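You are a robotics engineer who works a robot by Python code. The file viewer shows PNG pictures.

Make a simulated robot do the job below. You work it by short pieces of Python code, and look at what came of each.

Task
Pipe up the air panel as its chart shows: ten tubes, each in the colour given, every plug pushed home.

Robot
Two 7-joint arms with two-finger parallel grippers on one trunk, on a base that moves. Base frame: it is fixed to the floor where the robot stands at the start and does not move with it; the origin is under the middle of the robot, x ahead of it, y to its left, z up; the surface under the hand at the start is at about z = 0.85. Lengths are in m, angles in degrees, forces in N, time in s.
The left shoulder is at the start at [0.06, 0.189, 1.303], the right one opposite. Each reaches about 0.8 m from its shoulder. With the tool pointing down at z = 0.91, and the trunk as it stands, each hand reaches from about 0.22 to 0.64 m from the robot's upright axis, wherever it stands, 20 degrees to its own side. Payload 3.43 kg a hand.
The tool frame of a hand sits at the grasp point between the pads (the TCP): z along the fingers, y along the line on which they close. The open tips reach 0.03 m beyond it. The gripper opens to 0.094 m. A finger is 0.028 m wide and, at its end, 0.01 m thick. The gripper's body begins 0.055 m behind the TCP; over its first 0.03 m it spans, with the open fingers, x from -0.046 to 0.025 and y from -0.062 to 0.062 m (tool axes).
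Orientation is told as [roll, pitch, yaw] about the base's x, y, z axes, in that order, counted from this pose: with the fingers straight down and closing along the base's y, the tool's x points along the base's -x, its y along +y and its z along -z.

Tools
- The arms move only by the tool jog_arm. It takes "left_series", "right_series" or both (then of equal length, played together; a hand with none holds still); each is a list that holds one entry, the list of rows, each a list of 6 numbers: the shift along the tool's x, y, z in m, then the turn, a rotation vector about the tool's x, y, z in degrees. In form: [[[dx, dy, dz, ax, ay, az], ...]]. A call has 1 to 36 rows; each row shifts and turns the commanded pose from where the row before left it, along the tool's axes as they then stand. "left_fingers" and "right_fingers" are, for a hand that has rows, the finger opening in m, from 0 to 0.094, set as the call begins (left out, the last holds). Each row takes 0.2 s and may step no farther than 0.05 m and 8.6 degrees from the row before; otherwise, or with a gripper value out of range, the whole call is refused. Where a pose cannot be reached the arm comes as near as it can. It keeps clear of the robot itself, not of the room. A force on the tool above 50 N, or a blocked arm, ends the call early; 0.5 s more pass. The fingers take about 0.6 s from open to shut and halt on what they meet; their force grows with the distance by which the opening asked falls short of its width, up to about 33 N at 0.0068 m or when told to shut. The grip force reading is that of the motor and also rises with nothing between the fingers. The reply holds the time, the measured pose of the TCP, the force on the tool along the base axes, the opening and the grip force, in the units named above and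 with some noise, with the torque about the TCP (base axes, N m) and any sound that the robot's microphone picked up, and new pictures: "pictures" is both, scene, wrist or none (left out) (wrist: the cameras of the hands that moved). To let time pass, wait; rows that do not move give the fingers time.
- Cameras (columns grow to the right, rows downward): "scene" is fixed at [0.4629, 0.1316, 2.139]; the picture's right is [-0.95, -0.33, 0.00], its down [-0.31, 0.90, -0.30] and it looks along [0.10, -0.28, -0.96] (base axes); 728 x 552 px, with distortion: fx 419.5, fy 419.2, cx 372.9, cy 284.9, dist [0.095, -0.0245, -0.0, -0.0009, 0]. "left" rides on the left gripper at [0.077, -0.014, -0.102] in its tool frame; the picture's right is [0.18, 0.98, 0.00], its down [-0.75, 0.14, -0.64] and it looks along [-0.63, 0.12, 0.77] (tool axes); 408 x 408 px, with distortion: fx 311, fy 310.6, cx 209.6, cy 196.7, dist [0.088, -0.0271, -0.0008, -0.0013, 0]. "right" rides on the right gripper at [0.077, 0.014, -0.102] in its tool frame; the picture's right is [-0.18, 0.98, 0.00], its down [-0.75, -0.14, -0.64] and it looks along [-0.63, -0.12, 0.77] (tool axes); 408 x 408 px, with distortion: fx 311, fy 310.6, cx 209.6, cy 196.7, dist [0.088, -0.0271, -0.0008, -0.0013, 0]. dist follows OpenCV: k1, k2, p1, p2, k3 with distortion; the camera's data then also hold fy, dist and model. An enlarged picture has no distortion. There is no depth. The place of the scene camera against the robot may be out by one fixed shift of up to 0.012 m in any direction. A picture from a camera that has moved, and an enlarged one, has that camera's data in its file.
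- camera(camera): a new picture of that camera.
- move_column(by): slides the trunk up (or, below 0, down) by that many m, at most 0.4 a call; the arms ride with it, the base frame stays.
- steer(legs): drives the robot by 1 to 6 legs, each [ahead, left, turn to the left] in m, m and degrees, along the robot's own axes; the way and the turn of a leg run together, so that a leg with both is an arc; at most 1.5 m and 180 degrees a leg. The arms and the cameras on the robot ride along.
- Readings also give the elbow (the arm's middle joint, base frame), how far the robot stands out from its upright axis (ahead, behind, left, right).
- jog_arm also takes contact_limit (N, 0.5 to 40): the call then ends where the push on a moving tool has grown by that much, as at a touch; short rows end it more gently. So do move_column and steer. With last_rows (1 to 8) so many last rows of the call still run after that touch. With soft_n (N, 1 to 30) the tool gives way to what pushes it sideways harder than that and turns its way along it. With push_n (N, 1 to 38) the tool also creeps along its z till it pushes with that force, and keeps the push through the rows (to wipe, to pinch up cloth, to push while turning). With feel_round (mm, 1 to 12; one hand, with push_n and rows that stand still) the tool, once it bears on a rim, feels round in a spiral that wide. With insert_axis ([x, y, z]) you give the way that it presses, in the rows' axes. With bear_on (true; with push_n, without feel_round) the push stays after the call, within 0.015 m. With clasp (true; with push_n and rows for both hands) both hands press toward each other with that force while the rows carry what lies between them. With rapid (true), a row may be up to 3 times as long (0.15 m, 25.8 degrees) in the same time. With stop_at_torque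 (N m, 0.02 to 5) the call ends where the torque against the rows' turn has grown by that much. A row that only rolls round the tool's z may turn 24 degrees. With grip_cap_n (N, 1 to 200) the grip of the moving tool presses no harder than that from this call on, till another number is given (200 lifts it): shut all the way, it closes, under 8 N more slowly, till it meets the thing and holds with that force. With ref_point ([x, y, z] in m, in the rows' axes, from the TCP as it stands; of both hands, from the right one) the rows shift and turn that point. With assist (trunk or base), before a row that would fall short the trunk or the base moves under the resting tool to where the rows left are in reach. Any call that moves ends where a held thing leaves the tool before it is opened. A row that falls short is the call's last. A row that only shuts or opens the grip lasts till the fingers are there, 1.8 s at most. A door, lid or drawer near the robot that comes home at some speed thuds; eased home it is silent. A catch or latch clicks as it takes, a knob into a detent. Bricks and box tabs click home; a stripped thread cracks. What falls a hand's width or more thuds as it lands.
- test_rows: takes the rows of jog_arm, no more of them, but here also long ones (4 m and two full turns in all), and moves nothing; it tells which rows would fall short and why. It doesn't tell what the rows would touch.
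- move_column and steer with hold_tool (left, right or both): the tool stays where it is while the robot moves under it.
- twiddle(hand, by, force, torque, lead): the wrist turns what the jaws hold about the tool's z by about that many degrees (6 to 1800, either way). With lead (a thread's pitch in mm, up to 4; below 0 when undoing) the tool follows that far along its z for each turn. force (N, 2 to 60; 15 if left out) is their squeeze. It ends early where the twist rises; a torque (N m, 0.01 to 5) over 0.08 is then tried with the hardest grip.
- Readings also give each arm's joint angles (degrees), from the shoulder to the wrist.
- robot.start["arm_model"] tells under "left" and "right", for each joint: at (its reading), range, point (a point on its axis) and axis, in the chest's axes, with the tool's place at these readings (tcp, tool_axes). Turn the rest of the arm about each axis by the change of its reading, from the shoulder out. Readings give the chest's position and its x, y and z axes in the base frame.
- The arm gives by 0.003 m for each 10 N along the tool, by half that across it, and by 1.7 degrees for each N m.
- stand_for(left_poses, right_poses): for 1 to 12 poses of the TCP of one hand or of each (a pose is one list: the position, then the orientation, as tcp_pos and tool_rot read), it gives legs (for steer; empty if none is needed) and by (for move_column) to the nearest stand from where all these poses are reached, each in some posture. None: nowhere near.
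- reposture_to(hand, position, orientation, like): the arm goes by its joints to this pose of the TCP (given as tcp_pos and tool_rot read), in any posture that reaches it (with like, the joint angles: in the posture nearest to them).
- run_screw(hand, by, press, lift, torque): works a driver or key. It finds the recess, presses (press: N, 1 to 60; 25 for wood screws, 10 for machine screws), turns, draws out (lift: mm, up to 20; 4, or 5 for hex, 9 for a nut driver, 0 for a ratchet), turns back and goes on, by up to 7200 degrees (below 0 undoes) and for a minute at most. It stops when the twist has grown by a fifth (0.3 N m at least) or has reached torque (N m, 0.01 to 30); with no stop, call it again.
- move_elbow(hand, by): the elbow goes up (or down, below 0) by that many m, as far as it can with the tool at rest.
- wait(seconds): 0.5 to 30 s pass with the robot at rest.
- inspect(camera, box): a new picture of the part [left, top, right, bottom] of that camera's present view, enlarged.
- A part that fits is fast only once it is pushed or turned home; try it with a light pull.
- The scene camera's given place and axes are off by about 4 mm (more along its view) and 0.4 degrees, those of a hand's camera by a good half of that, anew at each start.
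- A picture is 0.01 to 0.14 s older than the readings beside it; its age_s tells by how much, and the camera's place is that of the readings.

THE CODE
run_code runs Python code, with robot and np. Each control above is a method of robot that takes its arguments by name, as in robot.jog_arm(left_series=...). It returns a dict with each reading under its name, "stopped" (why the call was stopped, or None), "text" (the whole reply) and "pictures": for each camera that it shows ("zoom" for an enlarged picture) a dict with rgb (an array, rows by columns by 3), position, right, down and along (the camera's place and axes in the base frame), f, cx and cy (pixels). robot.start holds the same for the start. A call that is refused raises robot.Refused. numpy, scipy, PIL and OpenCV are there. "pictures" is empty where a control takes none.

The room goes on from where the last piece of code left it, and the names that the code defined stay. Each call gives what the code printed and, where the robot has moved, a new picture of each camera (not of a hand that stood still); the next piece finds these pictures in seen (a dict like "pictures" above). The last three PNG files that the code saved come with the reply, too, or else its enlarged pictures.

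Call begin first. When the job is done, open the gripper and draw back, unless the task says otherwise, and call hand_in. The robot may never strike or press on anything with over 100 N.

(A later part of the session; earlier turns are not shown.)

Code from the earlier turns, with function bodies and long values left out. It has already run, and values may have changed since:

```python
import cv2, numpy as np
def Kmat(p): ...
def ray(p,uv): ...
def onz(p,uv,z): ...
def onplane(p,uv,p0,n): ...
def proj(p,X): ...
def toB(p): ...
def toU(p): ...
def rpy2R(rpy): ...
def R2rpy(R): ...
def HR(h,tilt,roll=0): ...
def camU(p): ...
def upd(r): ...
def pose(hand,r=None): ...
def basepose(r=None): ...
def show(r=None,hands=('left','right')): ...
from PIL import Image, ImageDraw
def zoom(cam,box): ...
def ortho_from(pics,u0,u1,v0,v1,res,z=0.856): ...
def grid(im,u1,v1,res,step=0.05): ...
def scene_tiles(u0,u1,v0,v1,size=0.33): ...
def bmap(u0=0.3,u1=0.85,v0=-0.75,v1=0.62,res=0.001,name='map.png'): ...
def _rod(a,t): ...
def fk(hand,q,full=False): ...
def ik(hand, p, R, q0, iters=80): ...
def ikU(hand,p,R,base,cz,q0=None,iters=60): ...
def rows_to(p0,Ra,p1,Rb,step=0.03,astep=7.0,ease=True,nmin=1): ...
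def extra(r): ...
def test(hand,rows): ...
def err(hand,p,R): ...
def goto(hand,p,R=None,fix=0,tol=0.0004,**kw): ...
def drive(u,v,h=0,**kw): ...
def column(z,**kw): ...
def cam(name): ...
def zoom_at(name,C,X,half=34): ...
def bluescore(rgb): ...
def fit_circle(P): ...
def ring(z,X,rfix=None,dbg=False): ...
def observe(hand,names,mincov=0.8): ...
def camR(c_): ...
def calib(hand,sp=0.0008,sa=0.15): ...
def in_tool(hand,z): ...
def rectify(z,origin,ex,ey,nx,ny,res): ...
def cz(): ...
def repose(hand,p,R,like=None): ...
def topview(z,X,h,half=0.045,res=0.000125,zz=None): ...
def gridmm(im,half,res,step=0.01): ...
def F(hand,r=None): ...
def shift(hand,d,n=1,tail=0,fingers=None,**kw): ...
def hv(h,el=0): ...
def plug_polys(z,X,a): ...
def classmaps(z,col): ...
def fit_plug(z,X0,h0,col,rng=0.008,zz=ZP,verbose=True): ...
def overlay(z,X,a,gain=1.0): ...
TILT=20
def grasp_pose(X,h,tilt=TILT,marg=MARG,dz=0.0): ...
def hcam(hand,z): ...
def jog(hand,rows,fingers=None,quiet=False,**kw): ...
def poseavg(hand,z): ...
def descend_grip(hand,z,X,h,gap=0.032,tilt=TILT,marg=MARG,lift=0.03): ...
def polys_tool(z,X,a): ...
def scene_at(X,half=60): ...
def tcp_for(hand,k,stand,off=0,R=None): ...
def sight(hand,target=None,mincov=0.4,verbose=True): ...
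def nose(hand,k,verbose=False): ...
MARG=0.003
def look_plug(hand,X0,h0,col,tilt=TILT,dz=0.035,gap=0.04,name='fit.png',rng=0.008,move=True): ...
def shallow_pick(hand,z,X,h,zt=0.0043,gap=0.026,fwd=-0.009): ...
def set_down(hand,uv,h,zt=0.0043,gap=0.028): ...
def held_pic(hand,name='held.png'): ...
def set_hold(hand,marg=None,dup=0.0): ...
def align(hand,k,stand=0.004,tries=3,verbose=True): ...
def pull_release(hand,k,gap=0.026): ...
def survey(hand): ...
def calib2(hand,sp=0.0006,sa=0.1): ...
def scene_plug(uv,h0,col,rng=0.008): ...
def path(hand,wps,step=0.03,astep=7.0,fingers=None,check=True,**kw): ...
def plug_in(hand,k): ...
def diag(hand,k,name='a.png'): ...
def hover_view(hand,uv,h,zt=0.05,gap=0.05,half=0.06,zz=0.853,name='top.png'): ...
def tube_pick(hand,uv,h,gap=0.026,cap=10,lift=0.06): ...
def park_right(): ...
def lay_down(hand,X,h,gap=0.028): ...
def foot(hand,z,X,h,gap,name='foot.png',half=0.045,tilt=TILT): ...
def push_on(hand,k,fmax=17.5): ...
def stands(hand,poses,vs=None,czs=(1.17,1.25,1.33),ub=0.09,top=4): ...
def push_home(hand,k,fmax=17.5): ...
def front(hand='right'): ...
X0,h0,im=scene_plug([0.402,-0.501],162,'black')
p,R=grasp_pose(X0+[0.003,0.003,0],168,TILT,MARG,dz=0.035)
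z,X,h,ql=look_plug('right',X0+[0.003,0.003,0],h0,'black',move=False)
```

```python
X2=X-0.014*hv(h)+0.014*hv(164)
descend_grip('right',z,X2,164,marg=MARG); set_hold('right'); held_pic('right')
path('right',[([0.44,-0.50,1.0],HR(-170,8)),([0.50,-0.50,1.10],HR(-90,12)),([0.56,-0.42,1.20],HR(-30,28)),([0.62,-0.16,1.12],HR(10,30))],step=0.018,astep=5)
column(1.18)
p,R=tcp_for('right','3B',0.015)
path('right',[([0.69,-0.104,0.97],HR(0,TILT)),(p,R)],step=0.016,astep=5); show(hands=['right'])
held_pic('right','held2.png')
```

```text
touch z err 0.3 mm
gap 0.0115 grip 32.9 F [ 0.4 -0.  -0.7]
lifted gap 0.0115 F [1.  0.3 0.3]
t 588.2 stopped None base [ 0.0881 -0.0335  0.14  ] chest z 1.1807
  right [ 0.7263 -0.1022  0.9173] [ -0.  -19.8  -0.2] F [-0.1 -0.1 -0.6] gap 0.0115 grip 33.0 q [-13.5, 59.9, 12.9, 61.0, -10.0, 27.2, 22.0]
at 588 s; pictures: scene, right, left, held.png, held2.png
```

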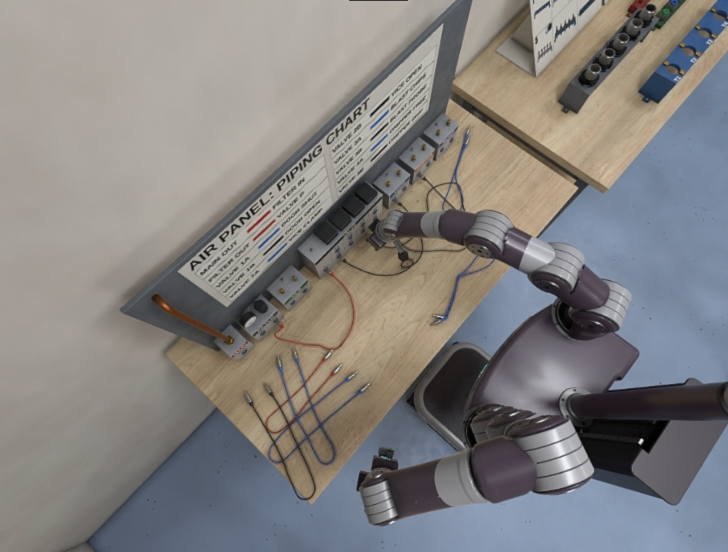

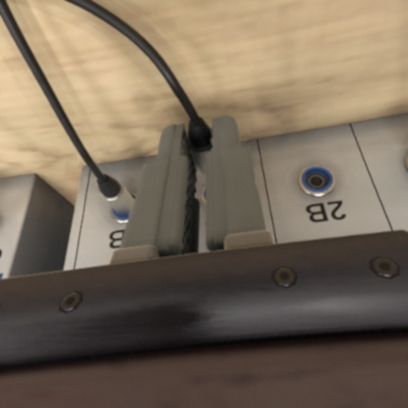

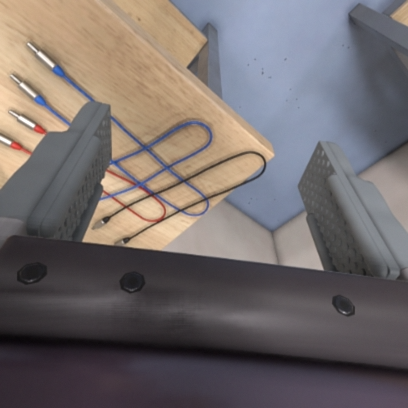

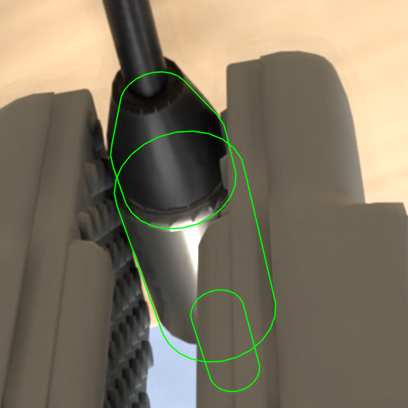

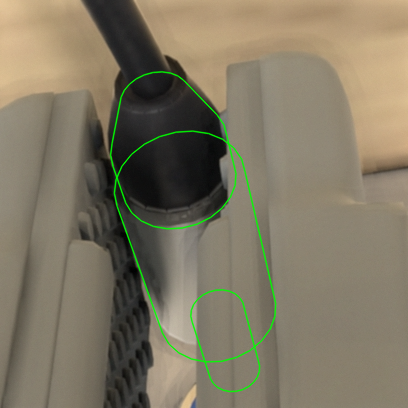

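```python
set_hold('right',0.0,-0.0002)
ok=plug_in('right','3B')
def park2():
    b=basepose(); p,R=pose('right'); hd=R2rpy(R)[2]
    path('right',[([min(p[0],0.60),p[1],max(p[2],1.02)],HR(np.clip(hd,-60,30),18)),([b[0]+0.17,b[1]-0.46,cz()-0.08],HR(-60,10))],step=0.04)
if not ok: diag('right','3B')
else:
    park2(); m=bmap(0.33,0.84,-0.75,0.05,res=0.0007)
```

```text
rings  2B(0.5,0.3 r8.57 c1.0) | corr [-0.  -0.4 -0.2] cost 0.0
aligned, last error [0.1 0.3 1. ] rings 2
first touch at [ 5.4  0.1 -0.2] F [ 0.2 -0.5 -0.2]
NOTE: heard: snap
push 3.7 4.9 6.7 6.8 8.3 10.0 11.0 12.3 13.8 9.6 SNAP 9.5 13.7 F [-13.7   0.7   1.6] nose [14.7 -0.  -0.7] [ -0.3 -19.   -0. ]
pull ['-1.1', '-0.6', '2.8', '5.2'] depth 14.7 -> 14.4 HOLDS
at 616 s; pictures: scene, right, home.png, map.png
```

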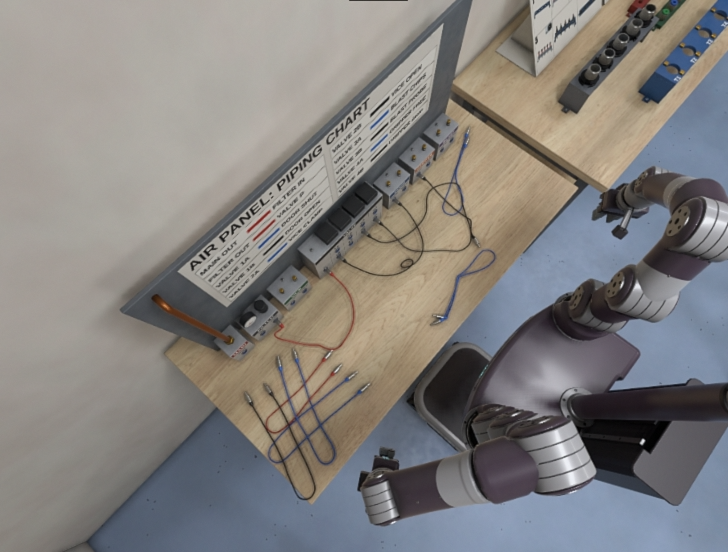

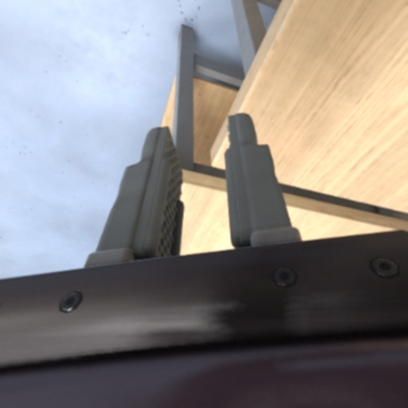

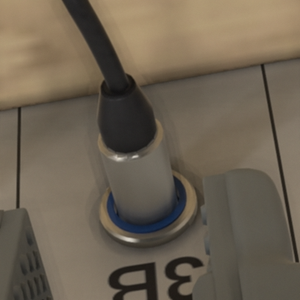

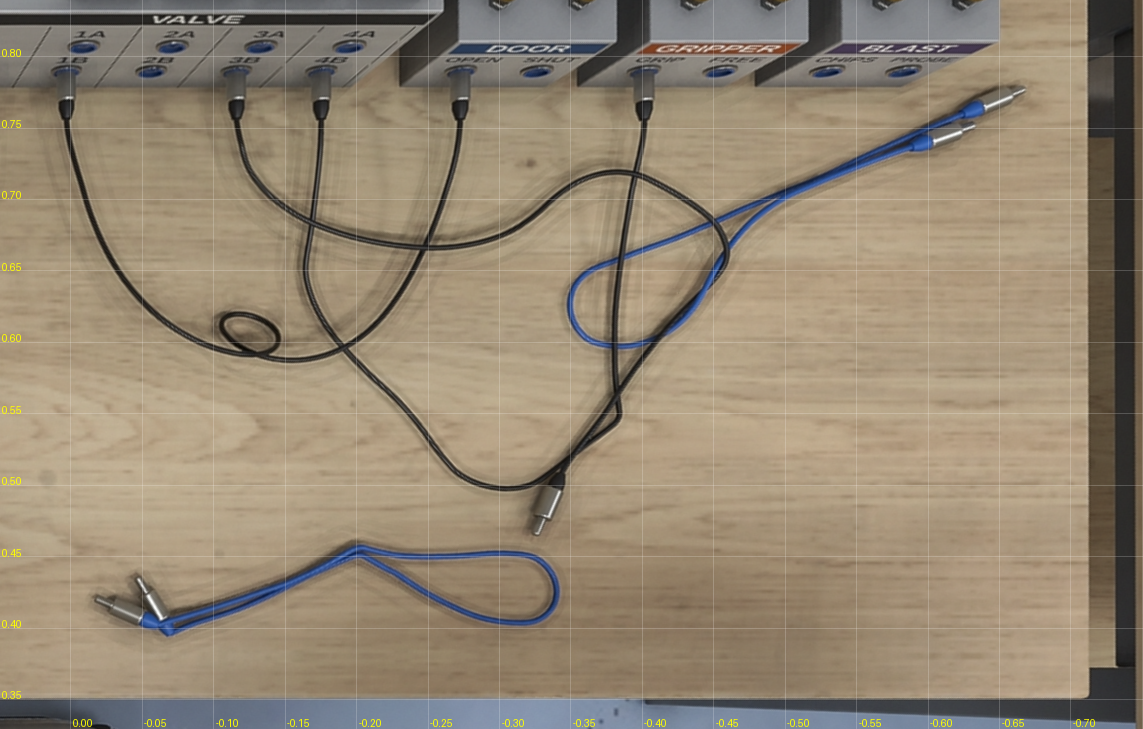

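```python
front()
o=stands('right',[([0.705,-0.498,0.88],HR(-68,0)),([0.705,-0.498,0.93],HR(-68,0))],vs=[-0.31],czs=(1.13,1.17,1.21,1.25),ub=0.10)
drive(0.10,-0.31); column(1.20)
goto('right',[0.63,-0.50,0.99],HR(-50,8))
z=hover_view('right',[0.703,-0.498],-68,gap=0.04,zt=0.04,zz=0.853); show(hands=['right'])
```

```text
(4.6, -0.31, 1.25, [array([-0., 84.,  5., 41.,  0., 50., 68.]), array([ 0., 75.,  7., 48.,  0., 50., 68.])])
(2.5, -0.31, 1.21, [array([ 0., 76.,  7., 47.,  0., 50., 68.]), array([ 0., 68.,  8., 51.,  0., 52., 68.])])
(-1.8, -0.31, 1.17, [array([ 0., 70.,  8., 50.,  0., 52., 68.]), array([ 0., 63.,  8., 53.,  0., 55., 68.])])
(-17.9, -0.31, 1.13, [array([ 0., 64.,  9., 52.,  0., 55., 68.]), array([ 0., 61.,  2., 58.,  0., 55., 68.])])
t 626.1 stopped None base [ 0.1026 -0.3168 -0.06  ] chest z 1.198
  right [ 0.7028 -0.4987  0.9188] [ -0.3   0.1 -68.2] F [ 0.3  0.4 -0.6] gap 0.0395 grip 0.1 q [-0.7, 66.3, 9.8, 52.8, 0.1, 51.2, 68.7]
at 626 s; pictures: scene, right, left, top.png
```

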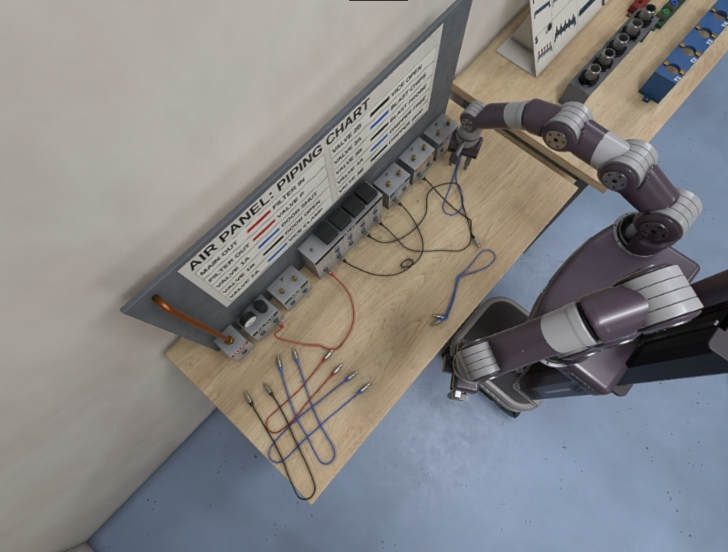

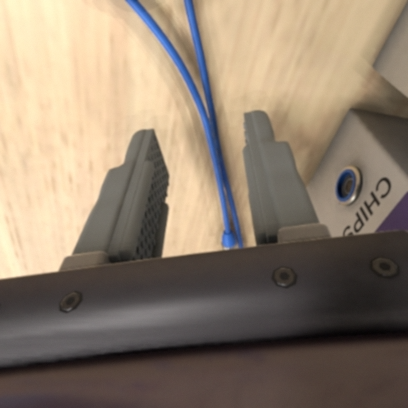

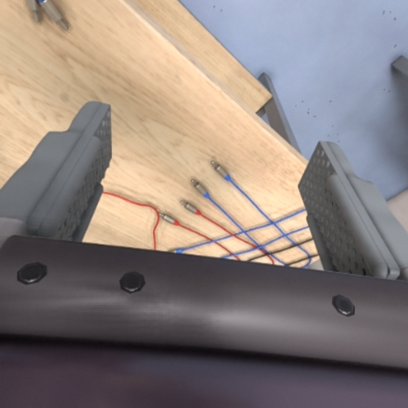

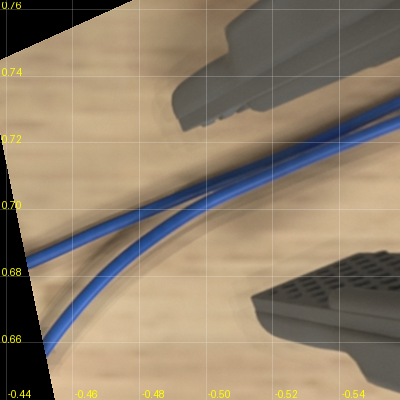

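```python
tube_pick('right',[0.7035,-0.499],-68,gap=0.026,lift=0.015,cap=12)
path('right',[([0.64,-0.545,0.92],HR(-60,0)),([0.57,-0.57,0.98],HR(-45,5)),([0.54,-0.56,1.09],HR(-35,12))],step=0.012,contact_limit=4); 
upd(robot.wait(seconds=3)); show(hands=['right'])
z=scene_at([0.6,-0.52,0.92],half=90); Image.fromarray(z['rgb']).save('b.png')
```

```text
touch 0.0001
gap 0.0039 13.8
gap 0.0039 [-0.   0.5 -0.6]
t 648.8 stopped None base [ 0.1027 -0.3168 -0.06  ] chest z 1.1985
  right [ 0.5396 -0.5583  1.0904] [  0.  -11.8 -35.3] F [ 1.  -0.2 -0.9] gap 0.0039 grip 13.9 q [5.1, 8.9, 24.0, 105.6, -11.2, 31.8, 39.2]
at 649 s; pictures: scene, right, b.png
```

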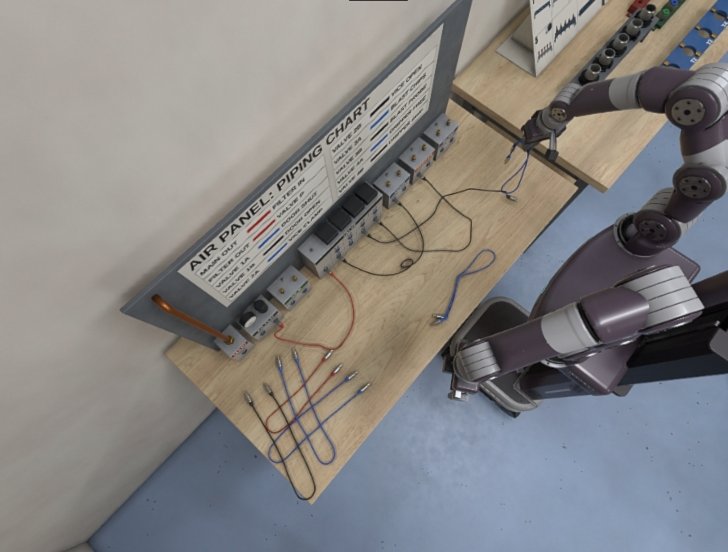

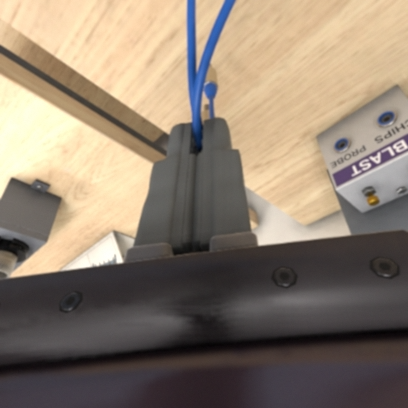

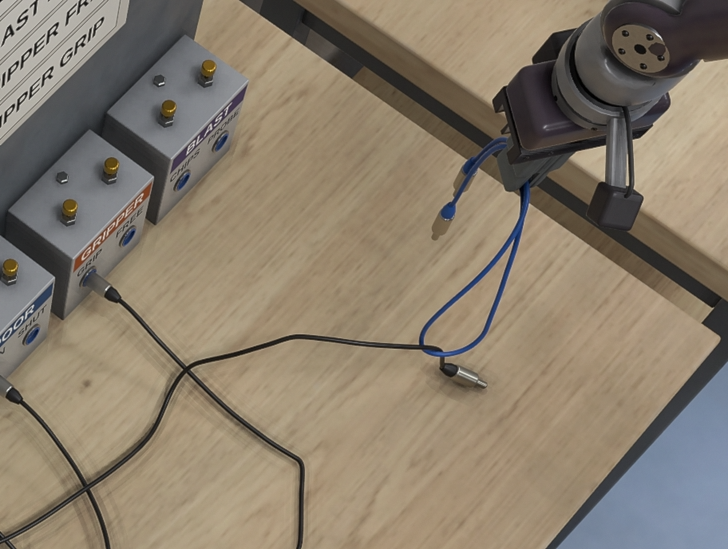

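```python
path('right',[([0.61,-0.60,1.085],HR(-25,14))],step=0.01,astep=4); upd(robot.wait(seconds=2))
path('right',[([0.60,-0.60,1.02],HR(-25,8)),([0.545,-0.585,0.94],HR(-22,0)),([0.515,-0.575,0.887],HR(-20,0))],step=0.012,astep=4)
jog('right',[[0]*6]*4,0.04,grip_cap_n=200); shift('right',[0,0,0.09],n=4)
b=basepose(); path('right',[([0.33,-0.60,1.08],HR(-20,8))],step=0.04)
m=bmap(0.33,0.80,-0.75,-0.25,res=0.0006)
```

```text
at 663 s; pictures: scene, right, map.png
```

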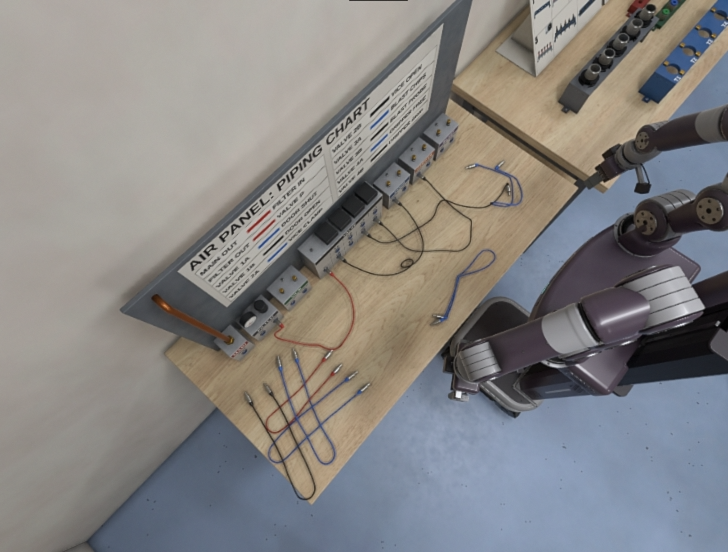

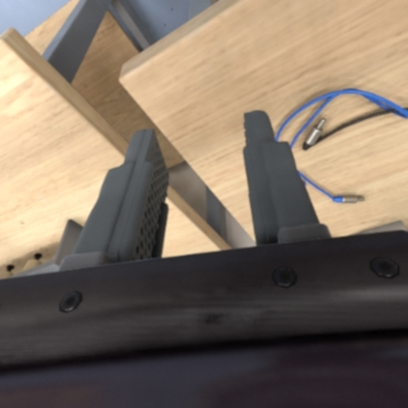

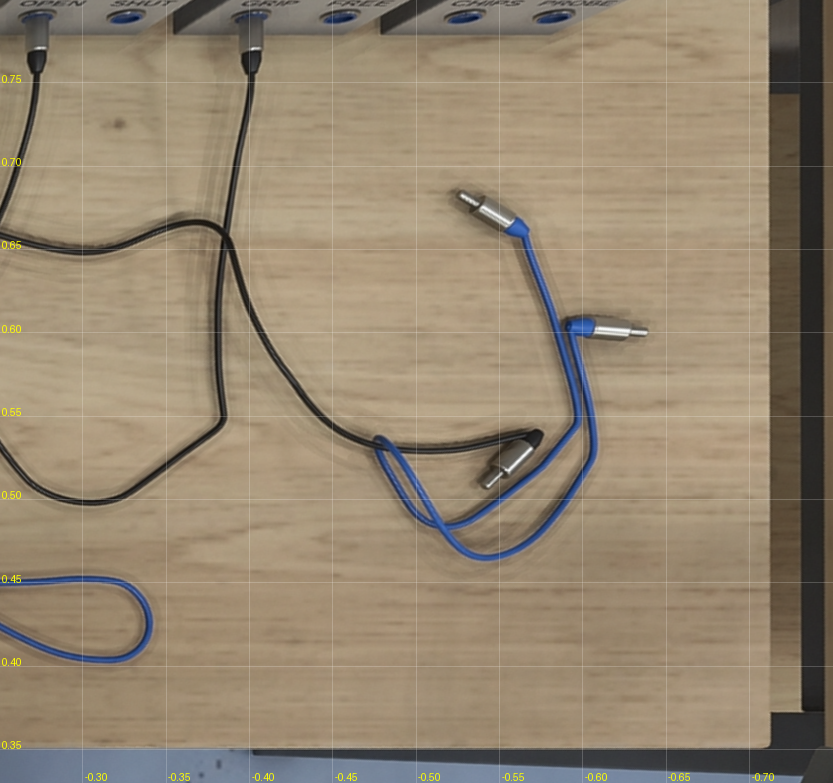

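```python
SOFF=np.array([0.003,0.003,0])
X0,h0,im=scene_plug([0.679,-0.537],55,'blue')
print(ikU('right',*grasp_pose(X0,h0,TILT,MARG),basepose(),cz())[:2])
path('right',[([0.60,-0.56,1.0],HR(30,TILT))],step=0.04)
z,X,h,ql=look_plug('right',X0,h0,'blue'); foot('right',z,X,h,0.026); show(hands=['right'])
```

```text
plug [ 0.6787 -0.5353  0.8565] 56.9 shift [-0.3  1.7  1.9] quality 188
(array([  12.9873,   58.4179,   20.7009,   66.372 ,   36.4164,   32.8272, -100.5998]), np.float64(2.3213696674841925e-16))
plug [ 0.6798 -0.5364  0.8565] 57.2 shift [-1.8 -4.1  0.3] quality 207
t 667.2 stopped None base [ 0.1026 -0.3168 -0.06  ] chest z 1.1989
  right [ 0.668  -0.5522  0.9184] [ -0.1 -20.   56.7] F [0.2 0.1 0.4] gap 0.0396 grip 0.0 q [12.9, 45.7, 37.5, 56.3, 31.8, 37.5, -94.5]
at 667 s; pictures: scene, right, fit.png, foot.png
```

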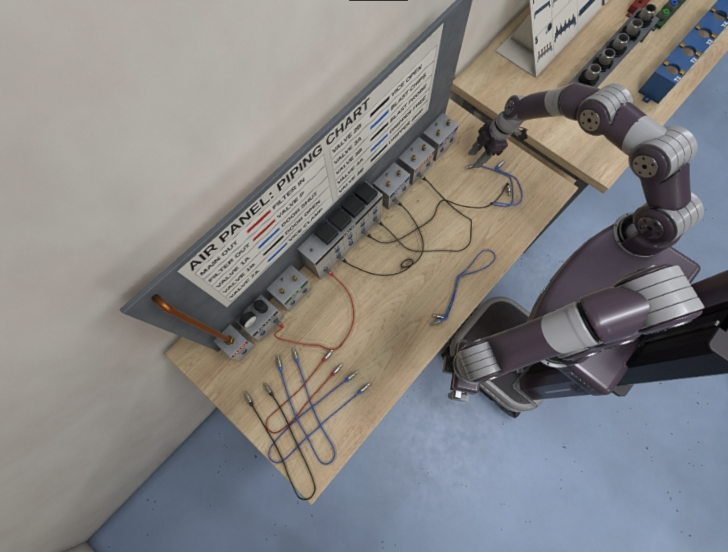

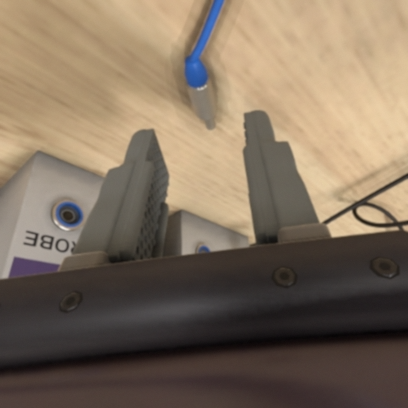

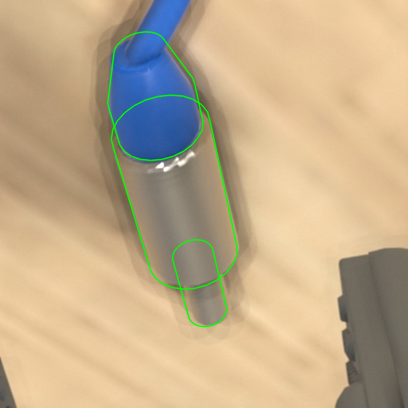

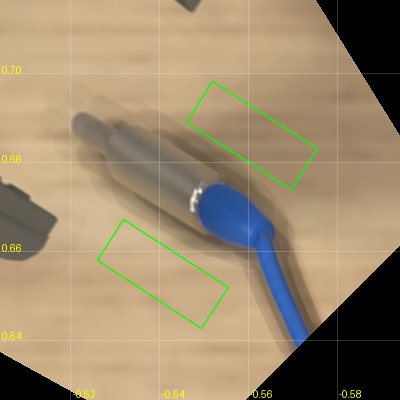

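```python
descend_grip('right',z,X,h,gap=0.028,marg=MARG); set_hold('right')
p,R=tcp_for('right','BCHIPS',0.018)
path('right',[([0.68,-0.52,0.94],HR(20,TILT)),(p,R)],step=0.016,astep=5); show(hands=['right'])
zz=held_pic('right','held2.png')
```

```text
touch z err -0.2 mm
gap 0.0115 grip 32.9 F [-0.3  0.1 -0.1]
lifted gap 0.0115 F [-0.5  0.8  0. ]
t 676.5 stopped None base [ 0.1027 -0.3168 -0.06  ] chest z 1.1999
  right [ 0.7231 -0.5054  0.9184] [  0.5 -20.2   0.2] F [-1.1 -0.1 -0.2] gap 0.0115 grip 32.8 q [0.3, 53.0, 23.5, 64.1, 2.4, 19.0, -2.7]
at 677 s; pictures: scene, right, held2.png
```

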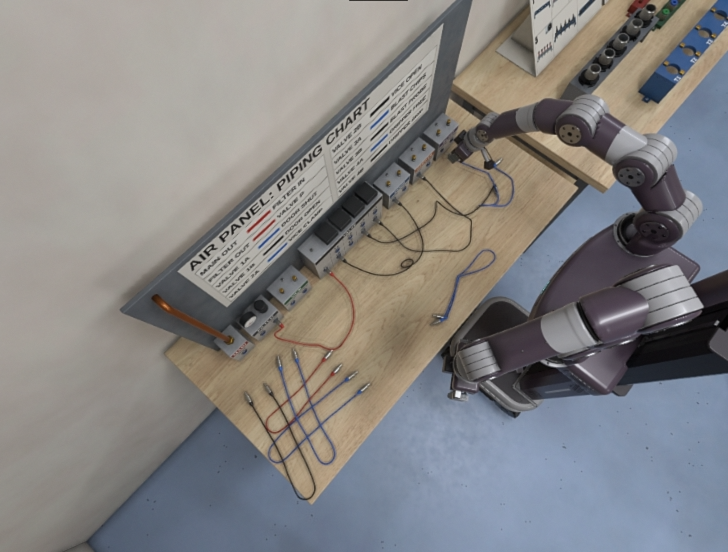

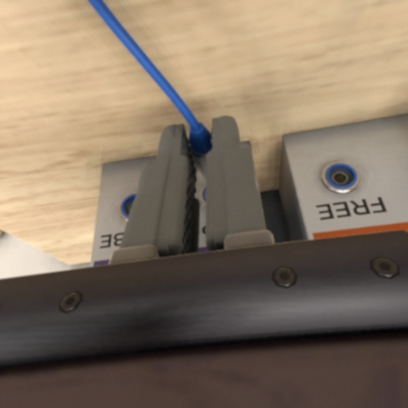

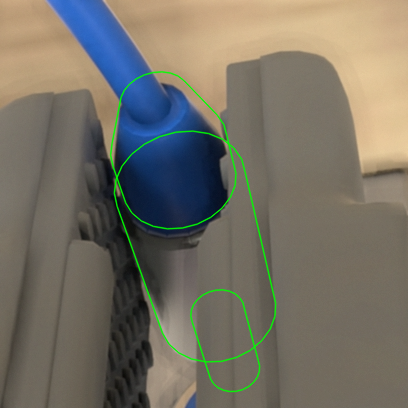

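```python
ok=plug_in('right','BCHIPS')
def park3():
    b=basepose(); p,R=pose('right'); hd=R2rpy(R)[2]
    path('right',[([min(p[0],0.60),p[1],max(p[2],1.02)],HR(np.clip(hd,-60,30),18)),([0.33,b[1]-0.29,cz()-0.12],HR(-20,8))],step=0.04)
if not ok: diag('right','BCHIPS')
else:
    park3(); m=bmap(0.40,0.80,-0.75,-0.25,res=0.0006)
```

```text
rings  GFREE(0.7,-0.5 r8.64 c1.0) BPROBE(-0.3,-0.6 r8.54 c0.5) | corr [ 0.9 -0.2 -0.1] cost 0.7
aligned, last error [-0.5 -0.9 -0.2] rings 2
first touch at [ 5.5 -0.3 -0.6] F [-1.1  1.1 -0.8]
NOTE: heard: snap
push 4.9 4.9 7.3 7.3 8.2 10.3 9.7 11.9 12.8 10.6 SNAP 9.3 11.6 12.5 F [-12.5  -0.6  -0.4] nose [14.7  0.1 -1.2] [  0.  -18.8  -0.2]
pull ['-4.5', '-2.6', '-1.8', '2.3', '4.9'] depth 14.7 -> 14.6 HOLDS
at 706 s; pictures: scene, right, home.png, map.png
```

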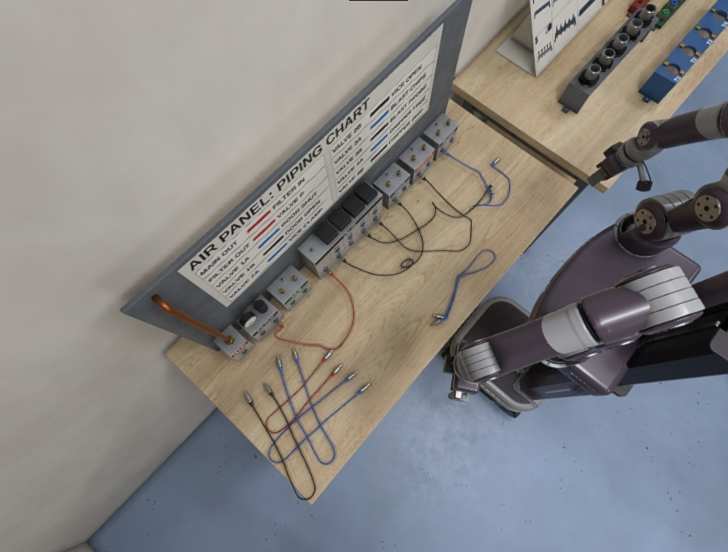

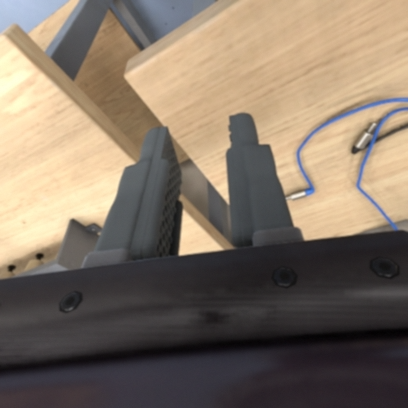

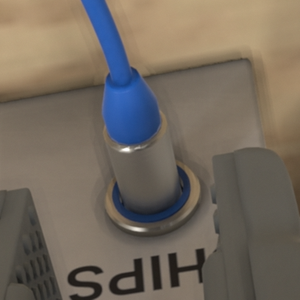

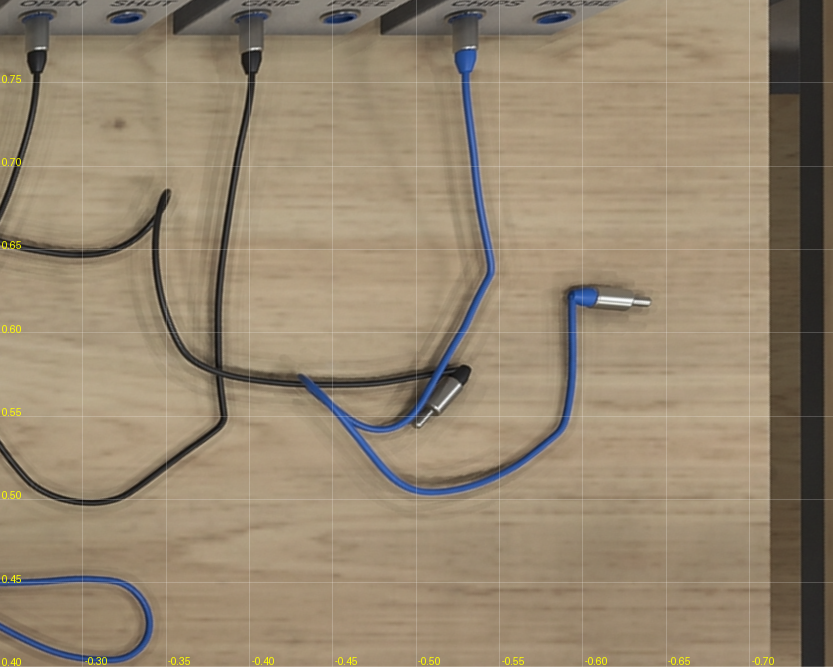

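```python
path('right',[([0.52,-0.50,0.99],HR(40,12))],step=0.04,fingers=0.094)
z=hcam('right',zoom('right',[90,0,330,240])); Image.fromarray(z['rgb'][::-1,::-1]).resize((700,700),Image.BICUBIC).save('a.png')
```

```text
at 708 s; pictures: scene, right, a.png
```

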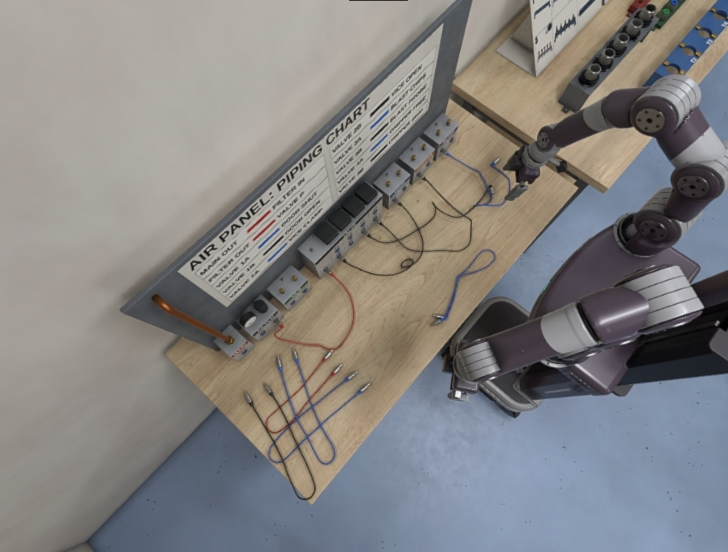

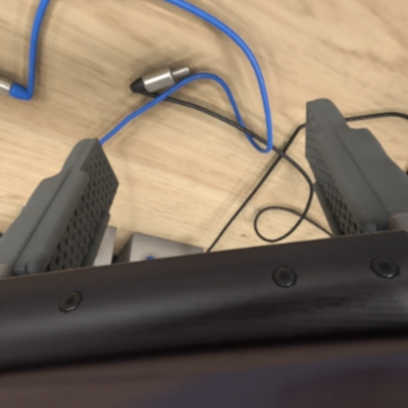

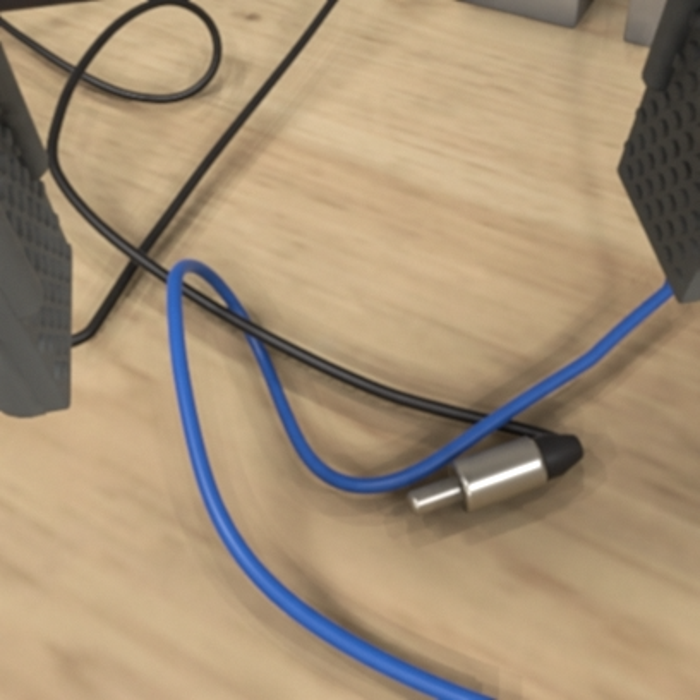

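```python
goto('right',[0.58,-0.52,0.97],HR(-10,5))
z=hover_view('right',[0.612,-0.526],-25,gap=0.04,zt=0.045,zz=0.86)
tube_pick('right',[0.612,-0.526],-25,gap=0.034,lift=0.012,cap=8)
path('right',[([0.612,-0.47,0.892],HR(-5,0)),([0.612,-0.465,0.885],HR(-5,0))],step=0.01,contact_limit=4)
jog('right',[[0]*6]*3,0.026,grip_cap_n=200); shift('right',[0,0,0.07],n=4)
park3(); m=bmap(0.45,0.80,-0.70,-0.30,res=0.0006)
```

```text
touch -0.0007
gap 0.0035 8.4
gap 0.0035 [-1.2 -1.   0.5]
at 729 s; pictures: scene, right, top.png, map.png
```

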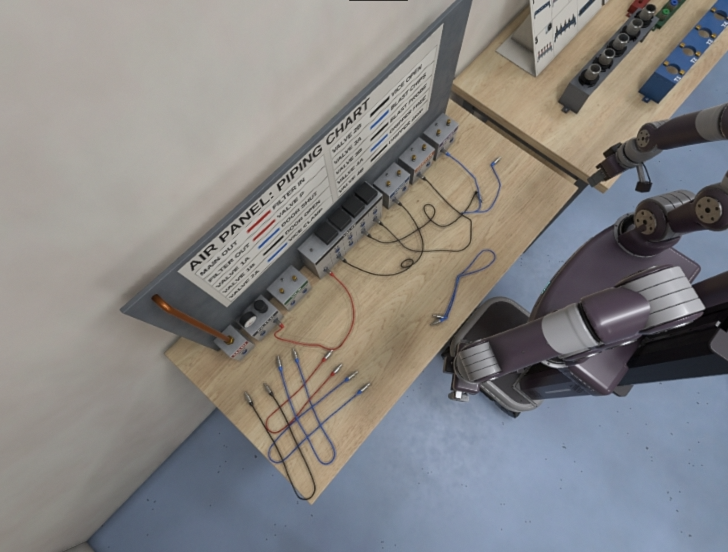

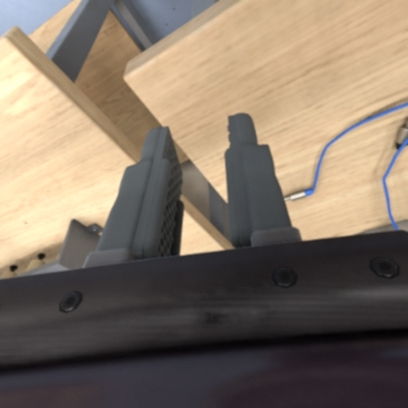

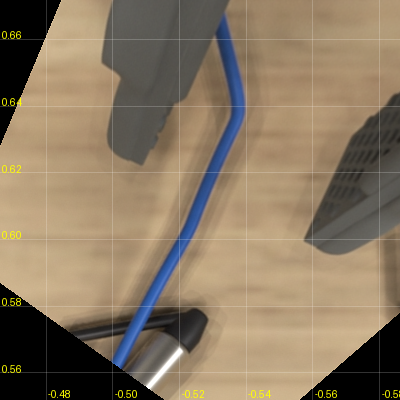

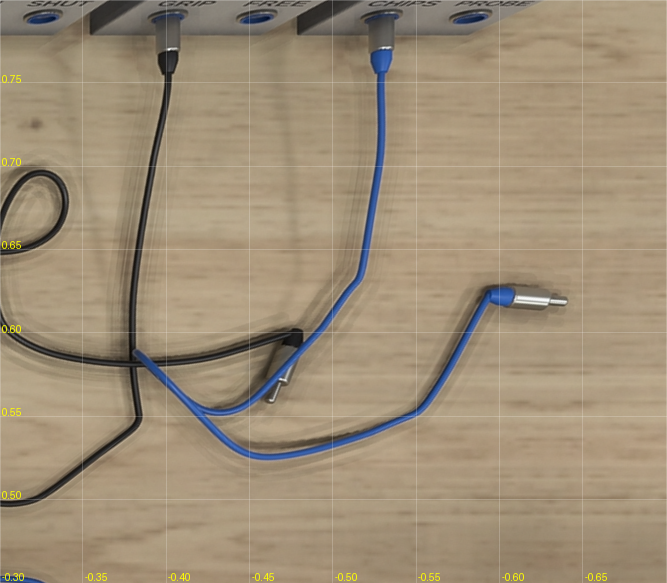

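```python
goto('right',[0.55,-0.46,0.99],HR(-60,5))
z=hover_view('right',[0.589,-0.438],-76,gap=0.04,zt=0.05,zz=0.856)
```

```text
at 734 s; pictures: scene, right, top.png
```

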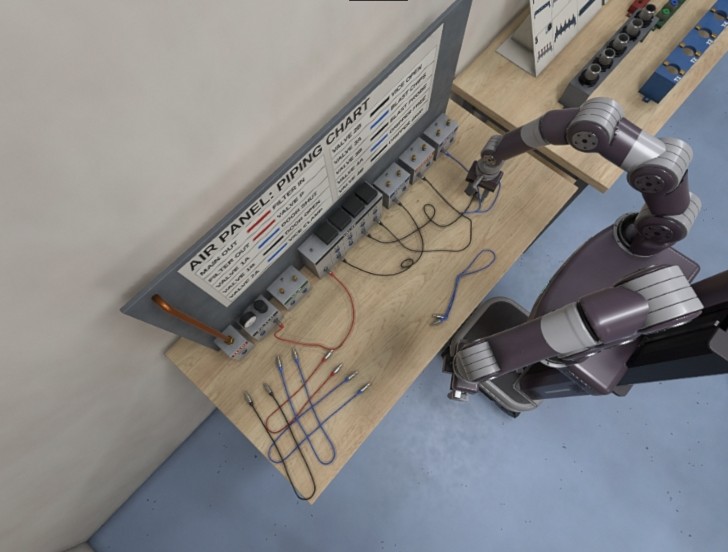

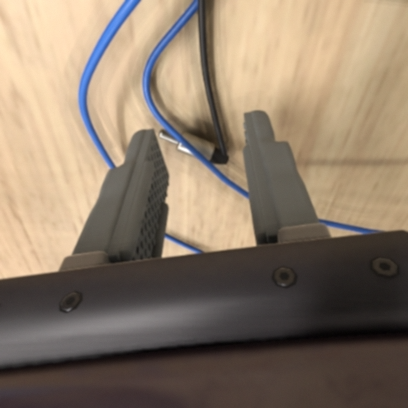

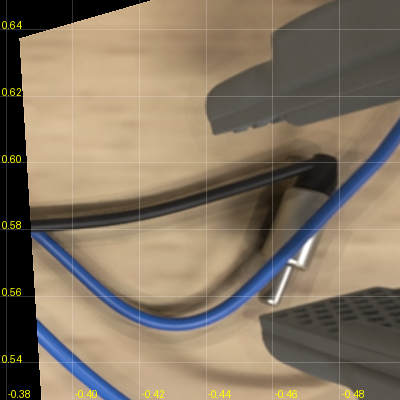

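```python
tube_pick('right',[0.5895,-0.435],-76,gap=0.016,lift=0.003,cap=10)
path('right',[([0.645,-0.425,0.885],HR(-76,0)),([0.665,-0.43,0.90],HR(-76,0))],step=0.01,contact_limit=4)
Image.fromarray(cam('right')['rgb']).save('a.png')
path('right',[([0.66,-0.45,0.99],HR(-65,6)),([0.68,-0.57,0.985],HR(-60,6))],step=0.01,contact_limit=3); show(hands=['right'])
z=scene_at([0.65,-0.48,0.9],half=80); Image.fromarray(z['rgb']).save('b.png')
```

```text
touch 0.0003
gap 0.0037 12.0
gap 0.0037 [0.  0.8 0.9]
t 753.8 stopped None base [ 0.1027 -0.3168 -0.06  ] chest z 1.1996
  right [ 0.6786 -0.5692  0.9821] [  0.1  -5.6 -60.5] F [ 0.2  0.9 -0.8] gap 0.0037 grip 11.8 q [5.4, 48.7, 17.5, 64.3, -6.4, 46.2, 59.4]
at 754 s; pictures: scene, right, a.png, b.png
```

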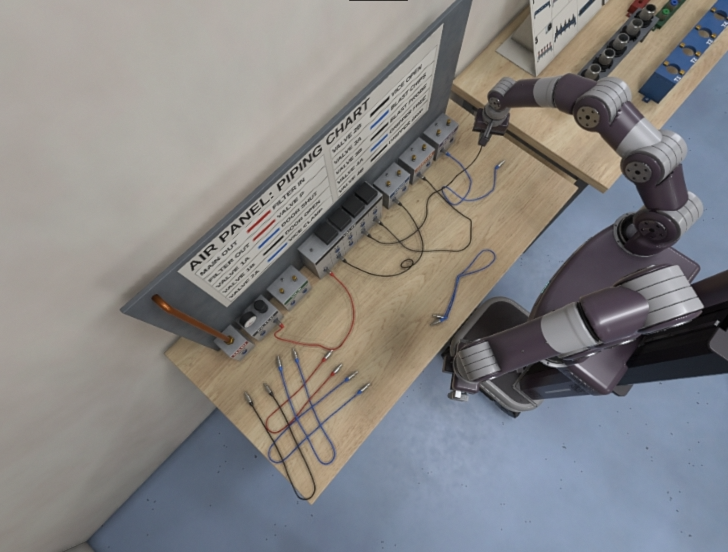

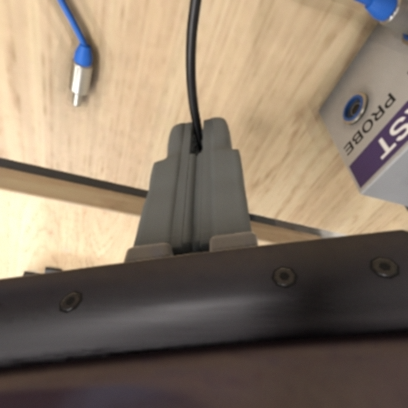

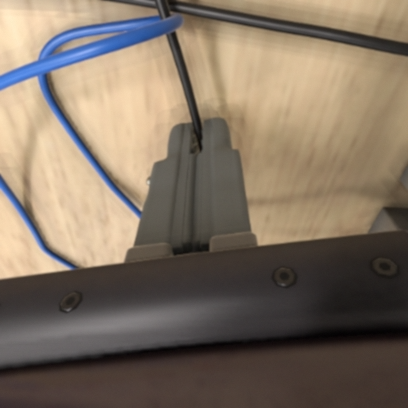

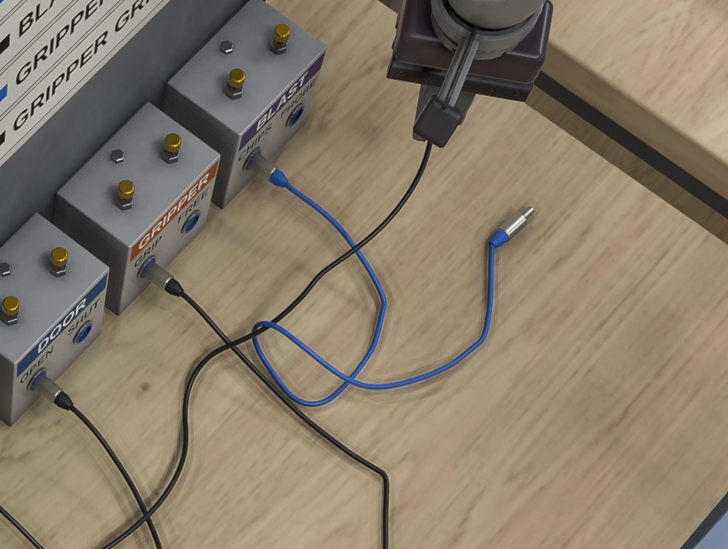

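```python
path('right',[([0.69,-0.585,0.95],HR(-60,3)),([0.688,-0.58,0.925],HR(-60,0)),([0.668,-0.548,0.895],HR(-60,0)),([0.664,-0.543,0.885],HR(-60,0))],step=0.008,contact_limit=4)
jog('right',[[0]*6]*3,0.024,grip_cap_n=200); shift('right',[0,0,0.07],n=4)
park3(); m=bmap(0.50,0.80,-0.72,-0.30,res=0.0006)
```

```text
at 767 s; pictures: scene, right, map.png
```

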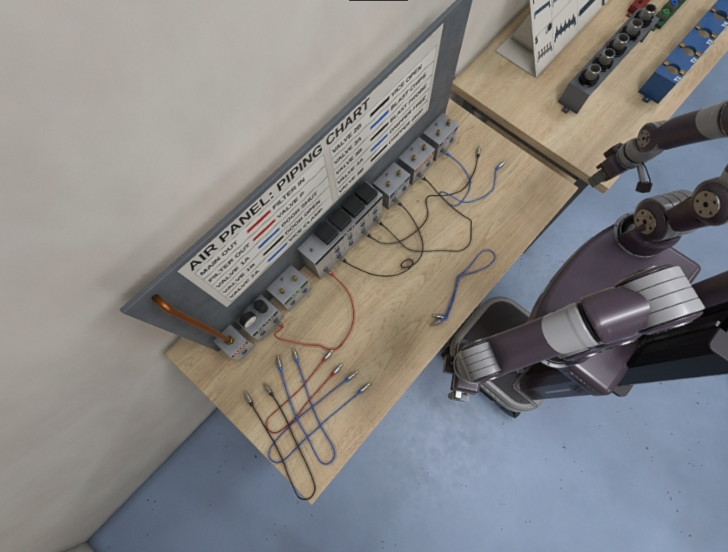

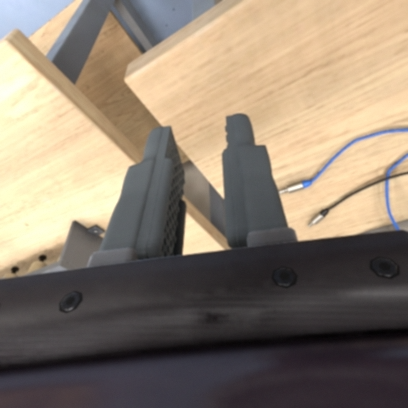

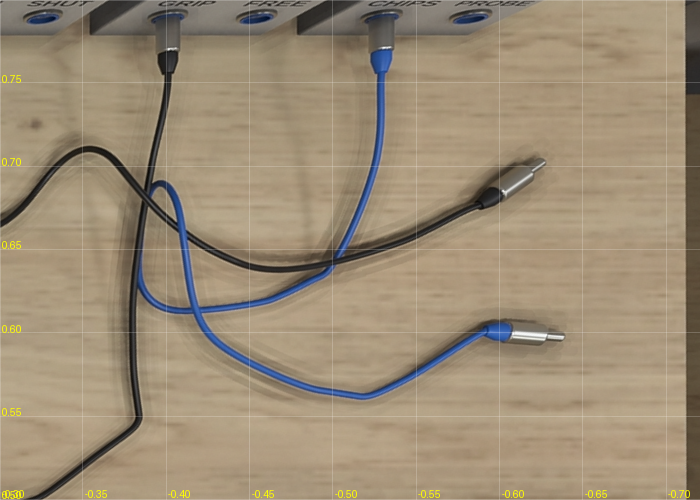

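```python
def pick(hand,uv,h0,col,gap=0.028,via=None,minq=130):
    X0,h1,im=scene_plug(uv,h0,col)
    p,R=grasp_pose(X0,h1,TILT,MARG,dz=0.10)
    path(hand,(via or [])+[(p,HR(h1,14))],step=0.04)
    z,X,h,ql=look_plug(hand,X0,h1,col)
    if ql<minq or abs(h-h1)>12: raise RuntimeError('doubtful fit')
    descend_grip(hand,z,X,h,gap=gap,marg=MARG); set_hold(hand)
pick('right',[0.697,-0.617],-55,'black')
p,R=tcp_for('right','BPROBE',0.018)
path('right',[([0.69,-0.575,0.94],HR(-20,TILT)),(p,R)],step=0.016,astep=5); show(hands=['right'])
zz=held_pic('right','held2.png')
```

```text
plug [ 0.6948 -0.6149  0.8565] -59.3 shift [-2.2  2.1 -4.3] quality 184
plug [ 0.6944 -0.6115  0.8565] -57.8 shift [-3.4  0.5  1.5] quality 183
touch z err -0.8 mm
gap 0.0116 grip 33.2 F [-0.4  0.4  0.8]
lifted gap 0.0116 F [ 0.4  0.3 -0.8]
t 780.8 stopped None base [ 0.1027 -0.3168 -0.06  ] chest z 1.1987
  right [ 0.7223 -0.5566  0.9171] [  0.4 -20.5  -0.1] F [-0.7  0.3 -0.1] gap 0.0116 grip 32.5 q [6.3, 58.8, 11.5, 71.9, 8.4, 17.6, -13.8]
at 781 s; pictures: scene, right, fit.png, held2.png
```

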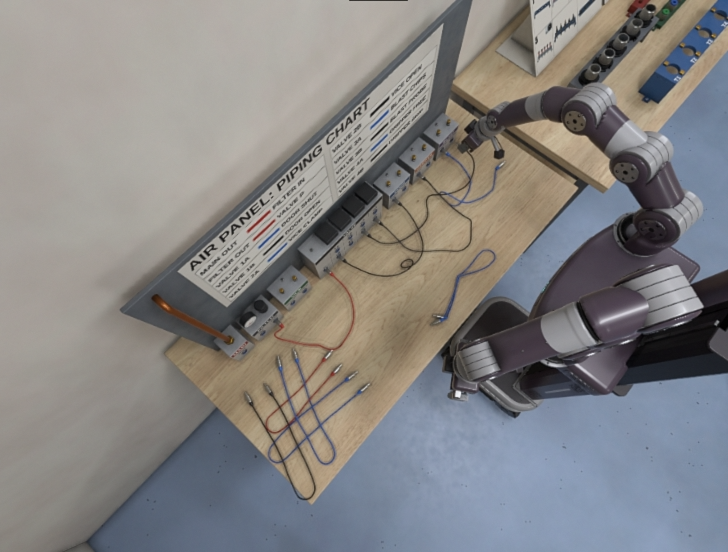

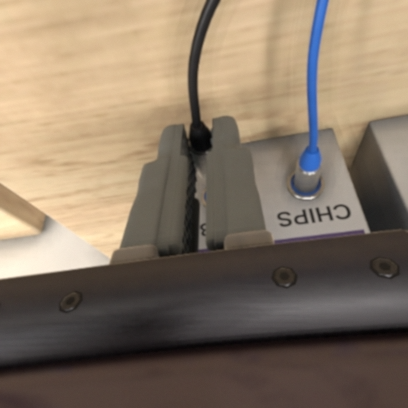

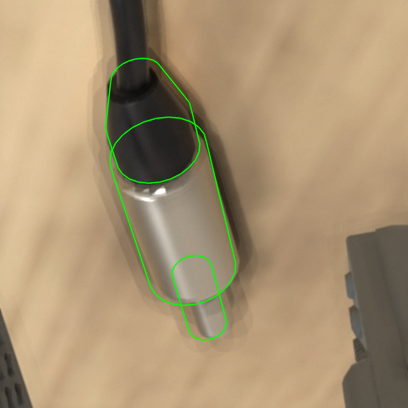

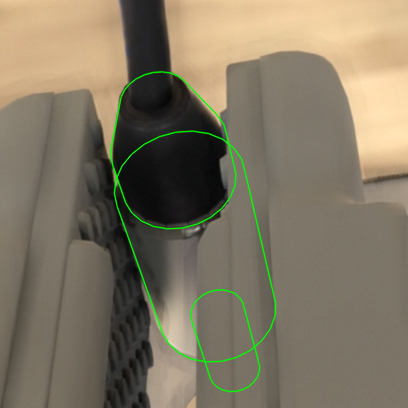

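```python
set_hold('right',0.0022)
ok=plug_in('right','BPROBE')
if not ok: diag('right','BPROBE')
else:
    park3(); m=bmap(0.45,0.80,-0.72,-0.05,res=0.0008)
```

```text
rings  BCHIPS(0.7,-0.3 r8.53 c0.8) | corr [-0.3 -0.7  0.5] cost 0.3
aligned, last error [ 0.3 -0.   0.1] rings 1
first touch at [ 5.4 -0.4  0. ] F [ 1.6  0.6 -1.6]
NOTE: heard: snap
push 1.0 3.0 6.9 7.5 8.9 10.0 11.1 13.1 10.1 SNAP 11.1 12.0 12.5 F [-12.5  -0.7   1.8] nose [13.  -0.4 -0.2] [  0.  -19.   -0.2]
pull ['-2.8', '-0.7', '0.2', '4.1', '7.0'] depth 13.0 -> 12.7 HOLDS
at 808 s; pictures: scene, right, home.png, map.png
```

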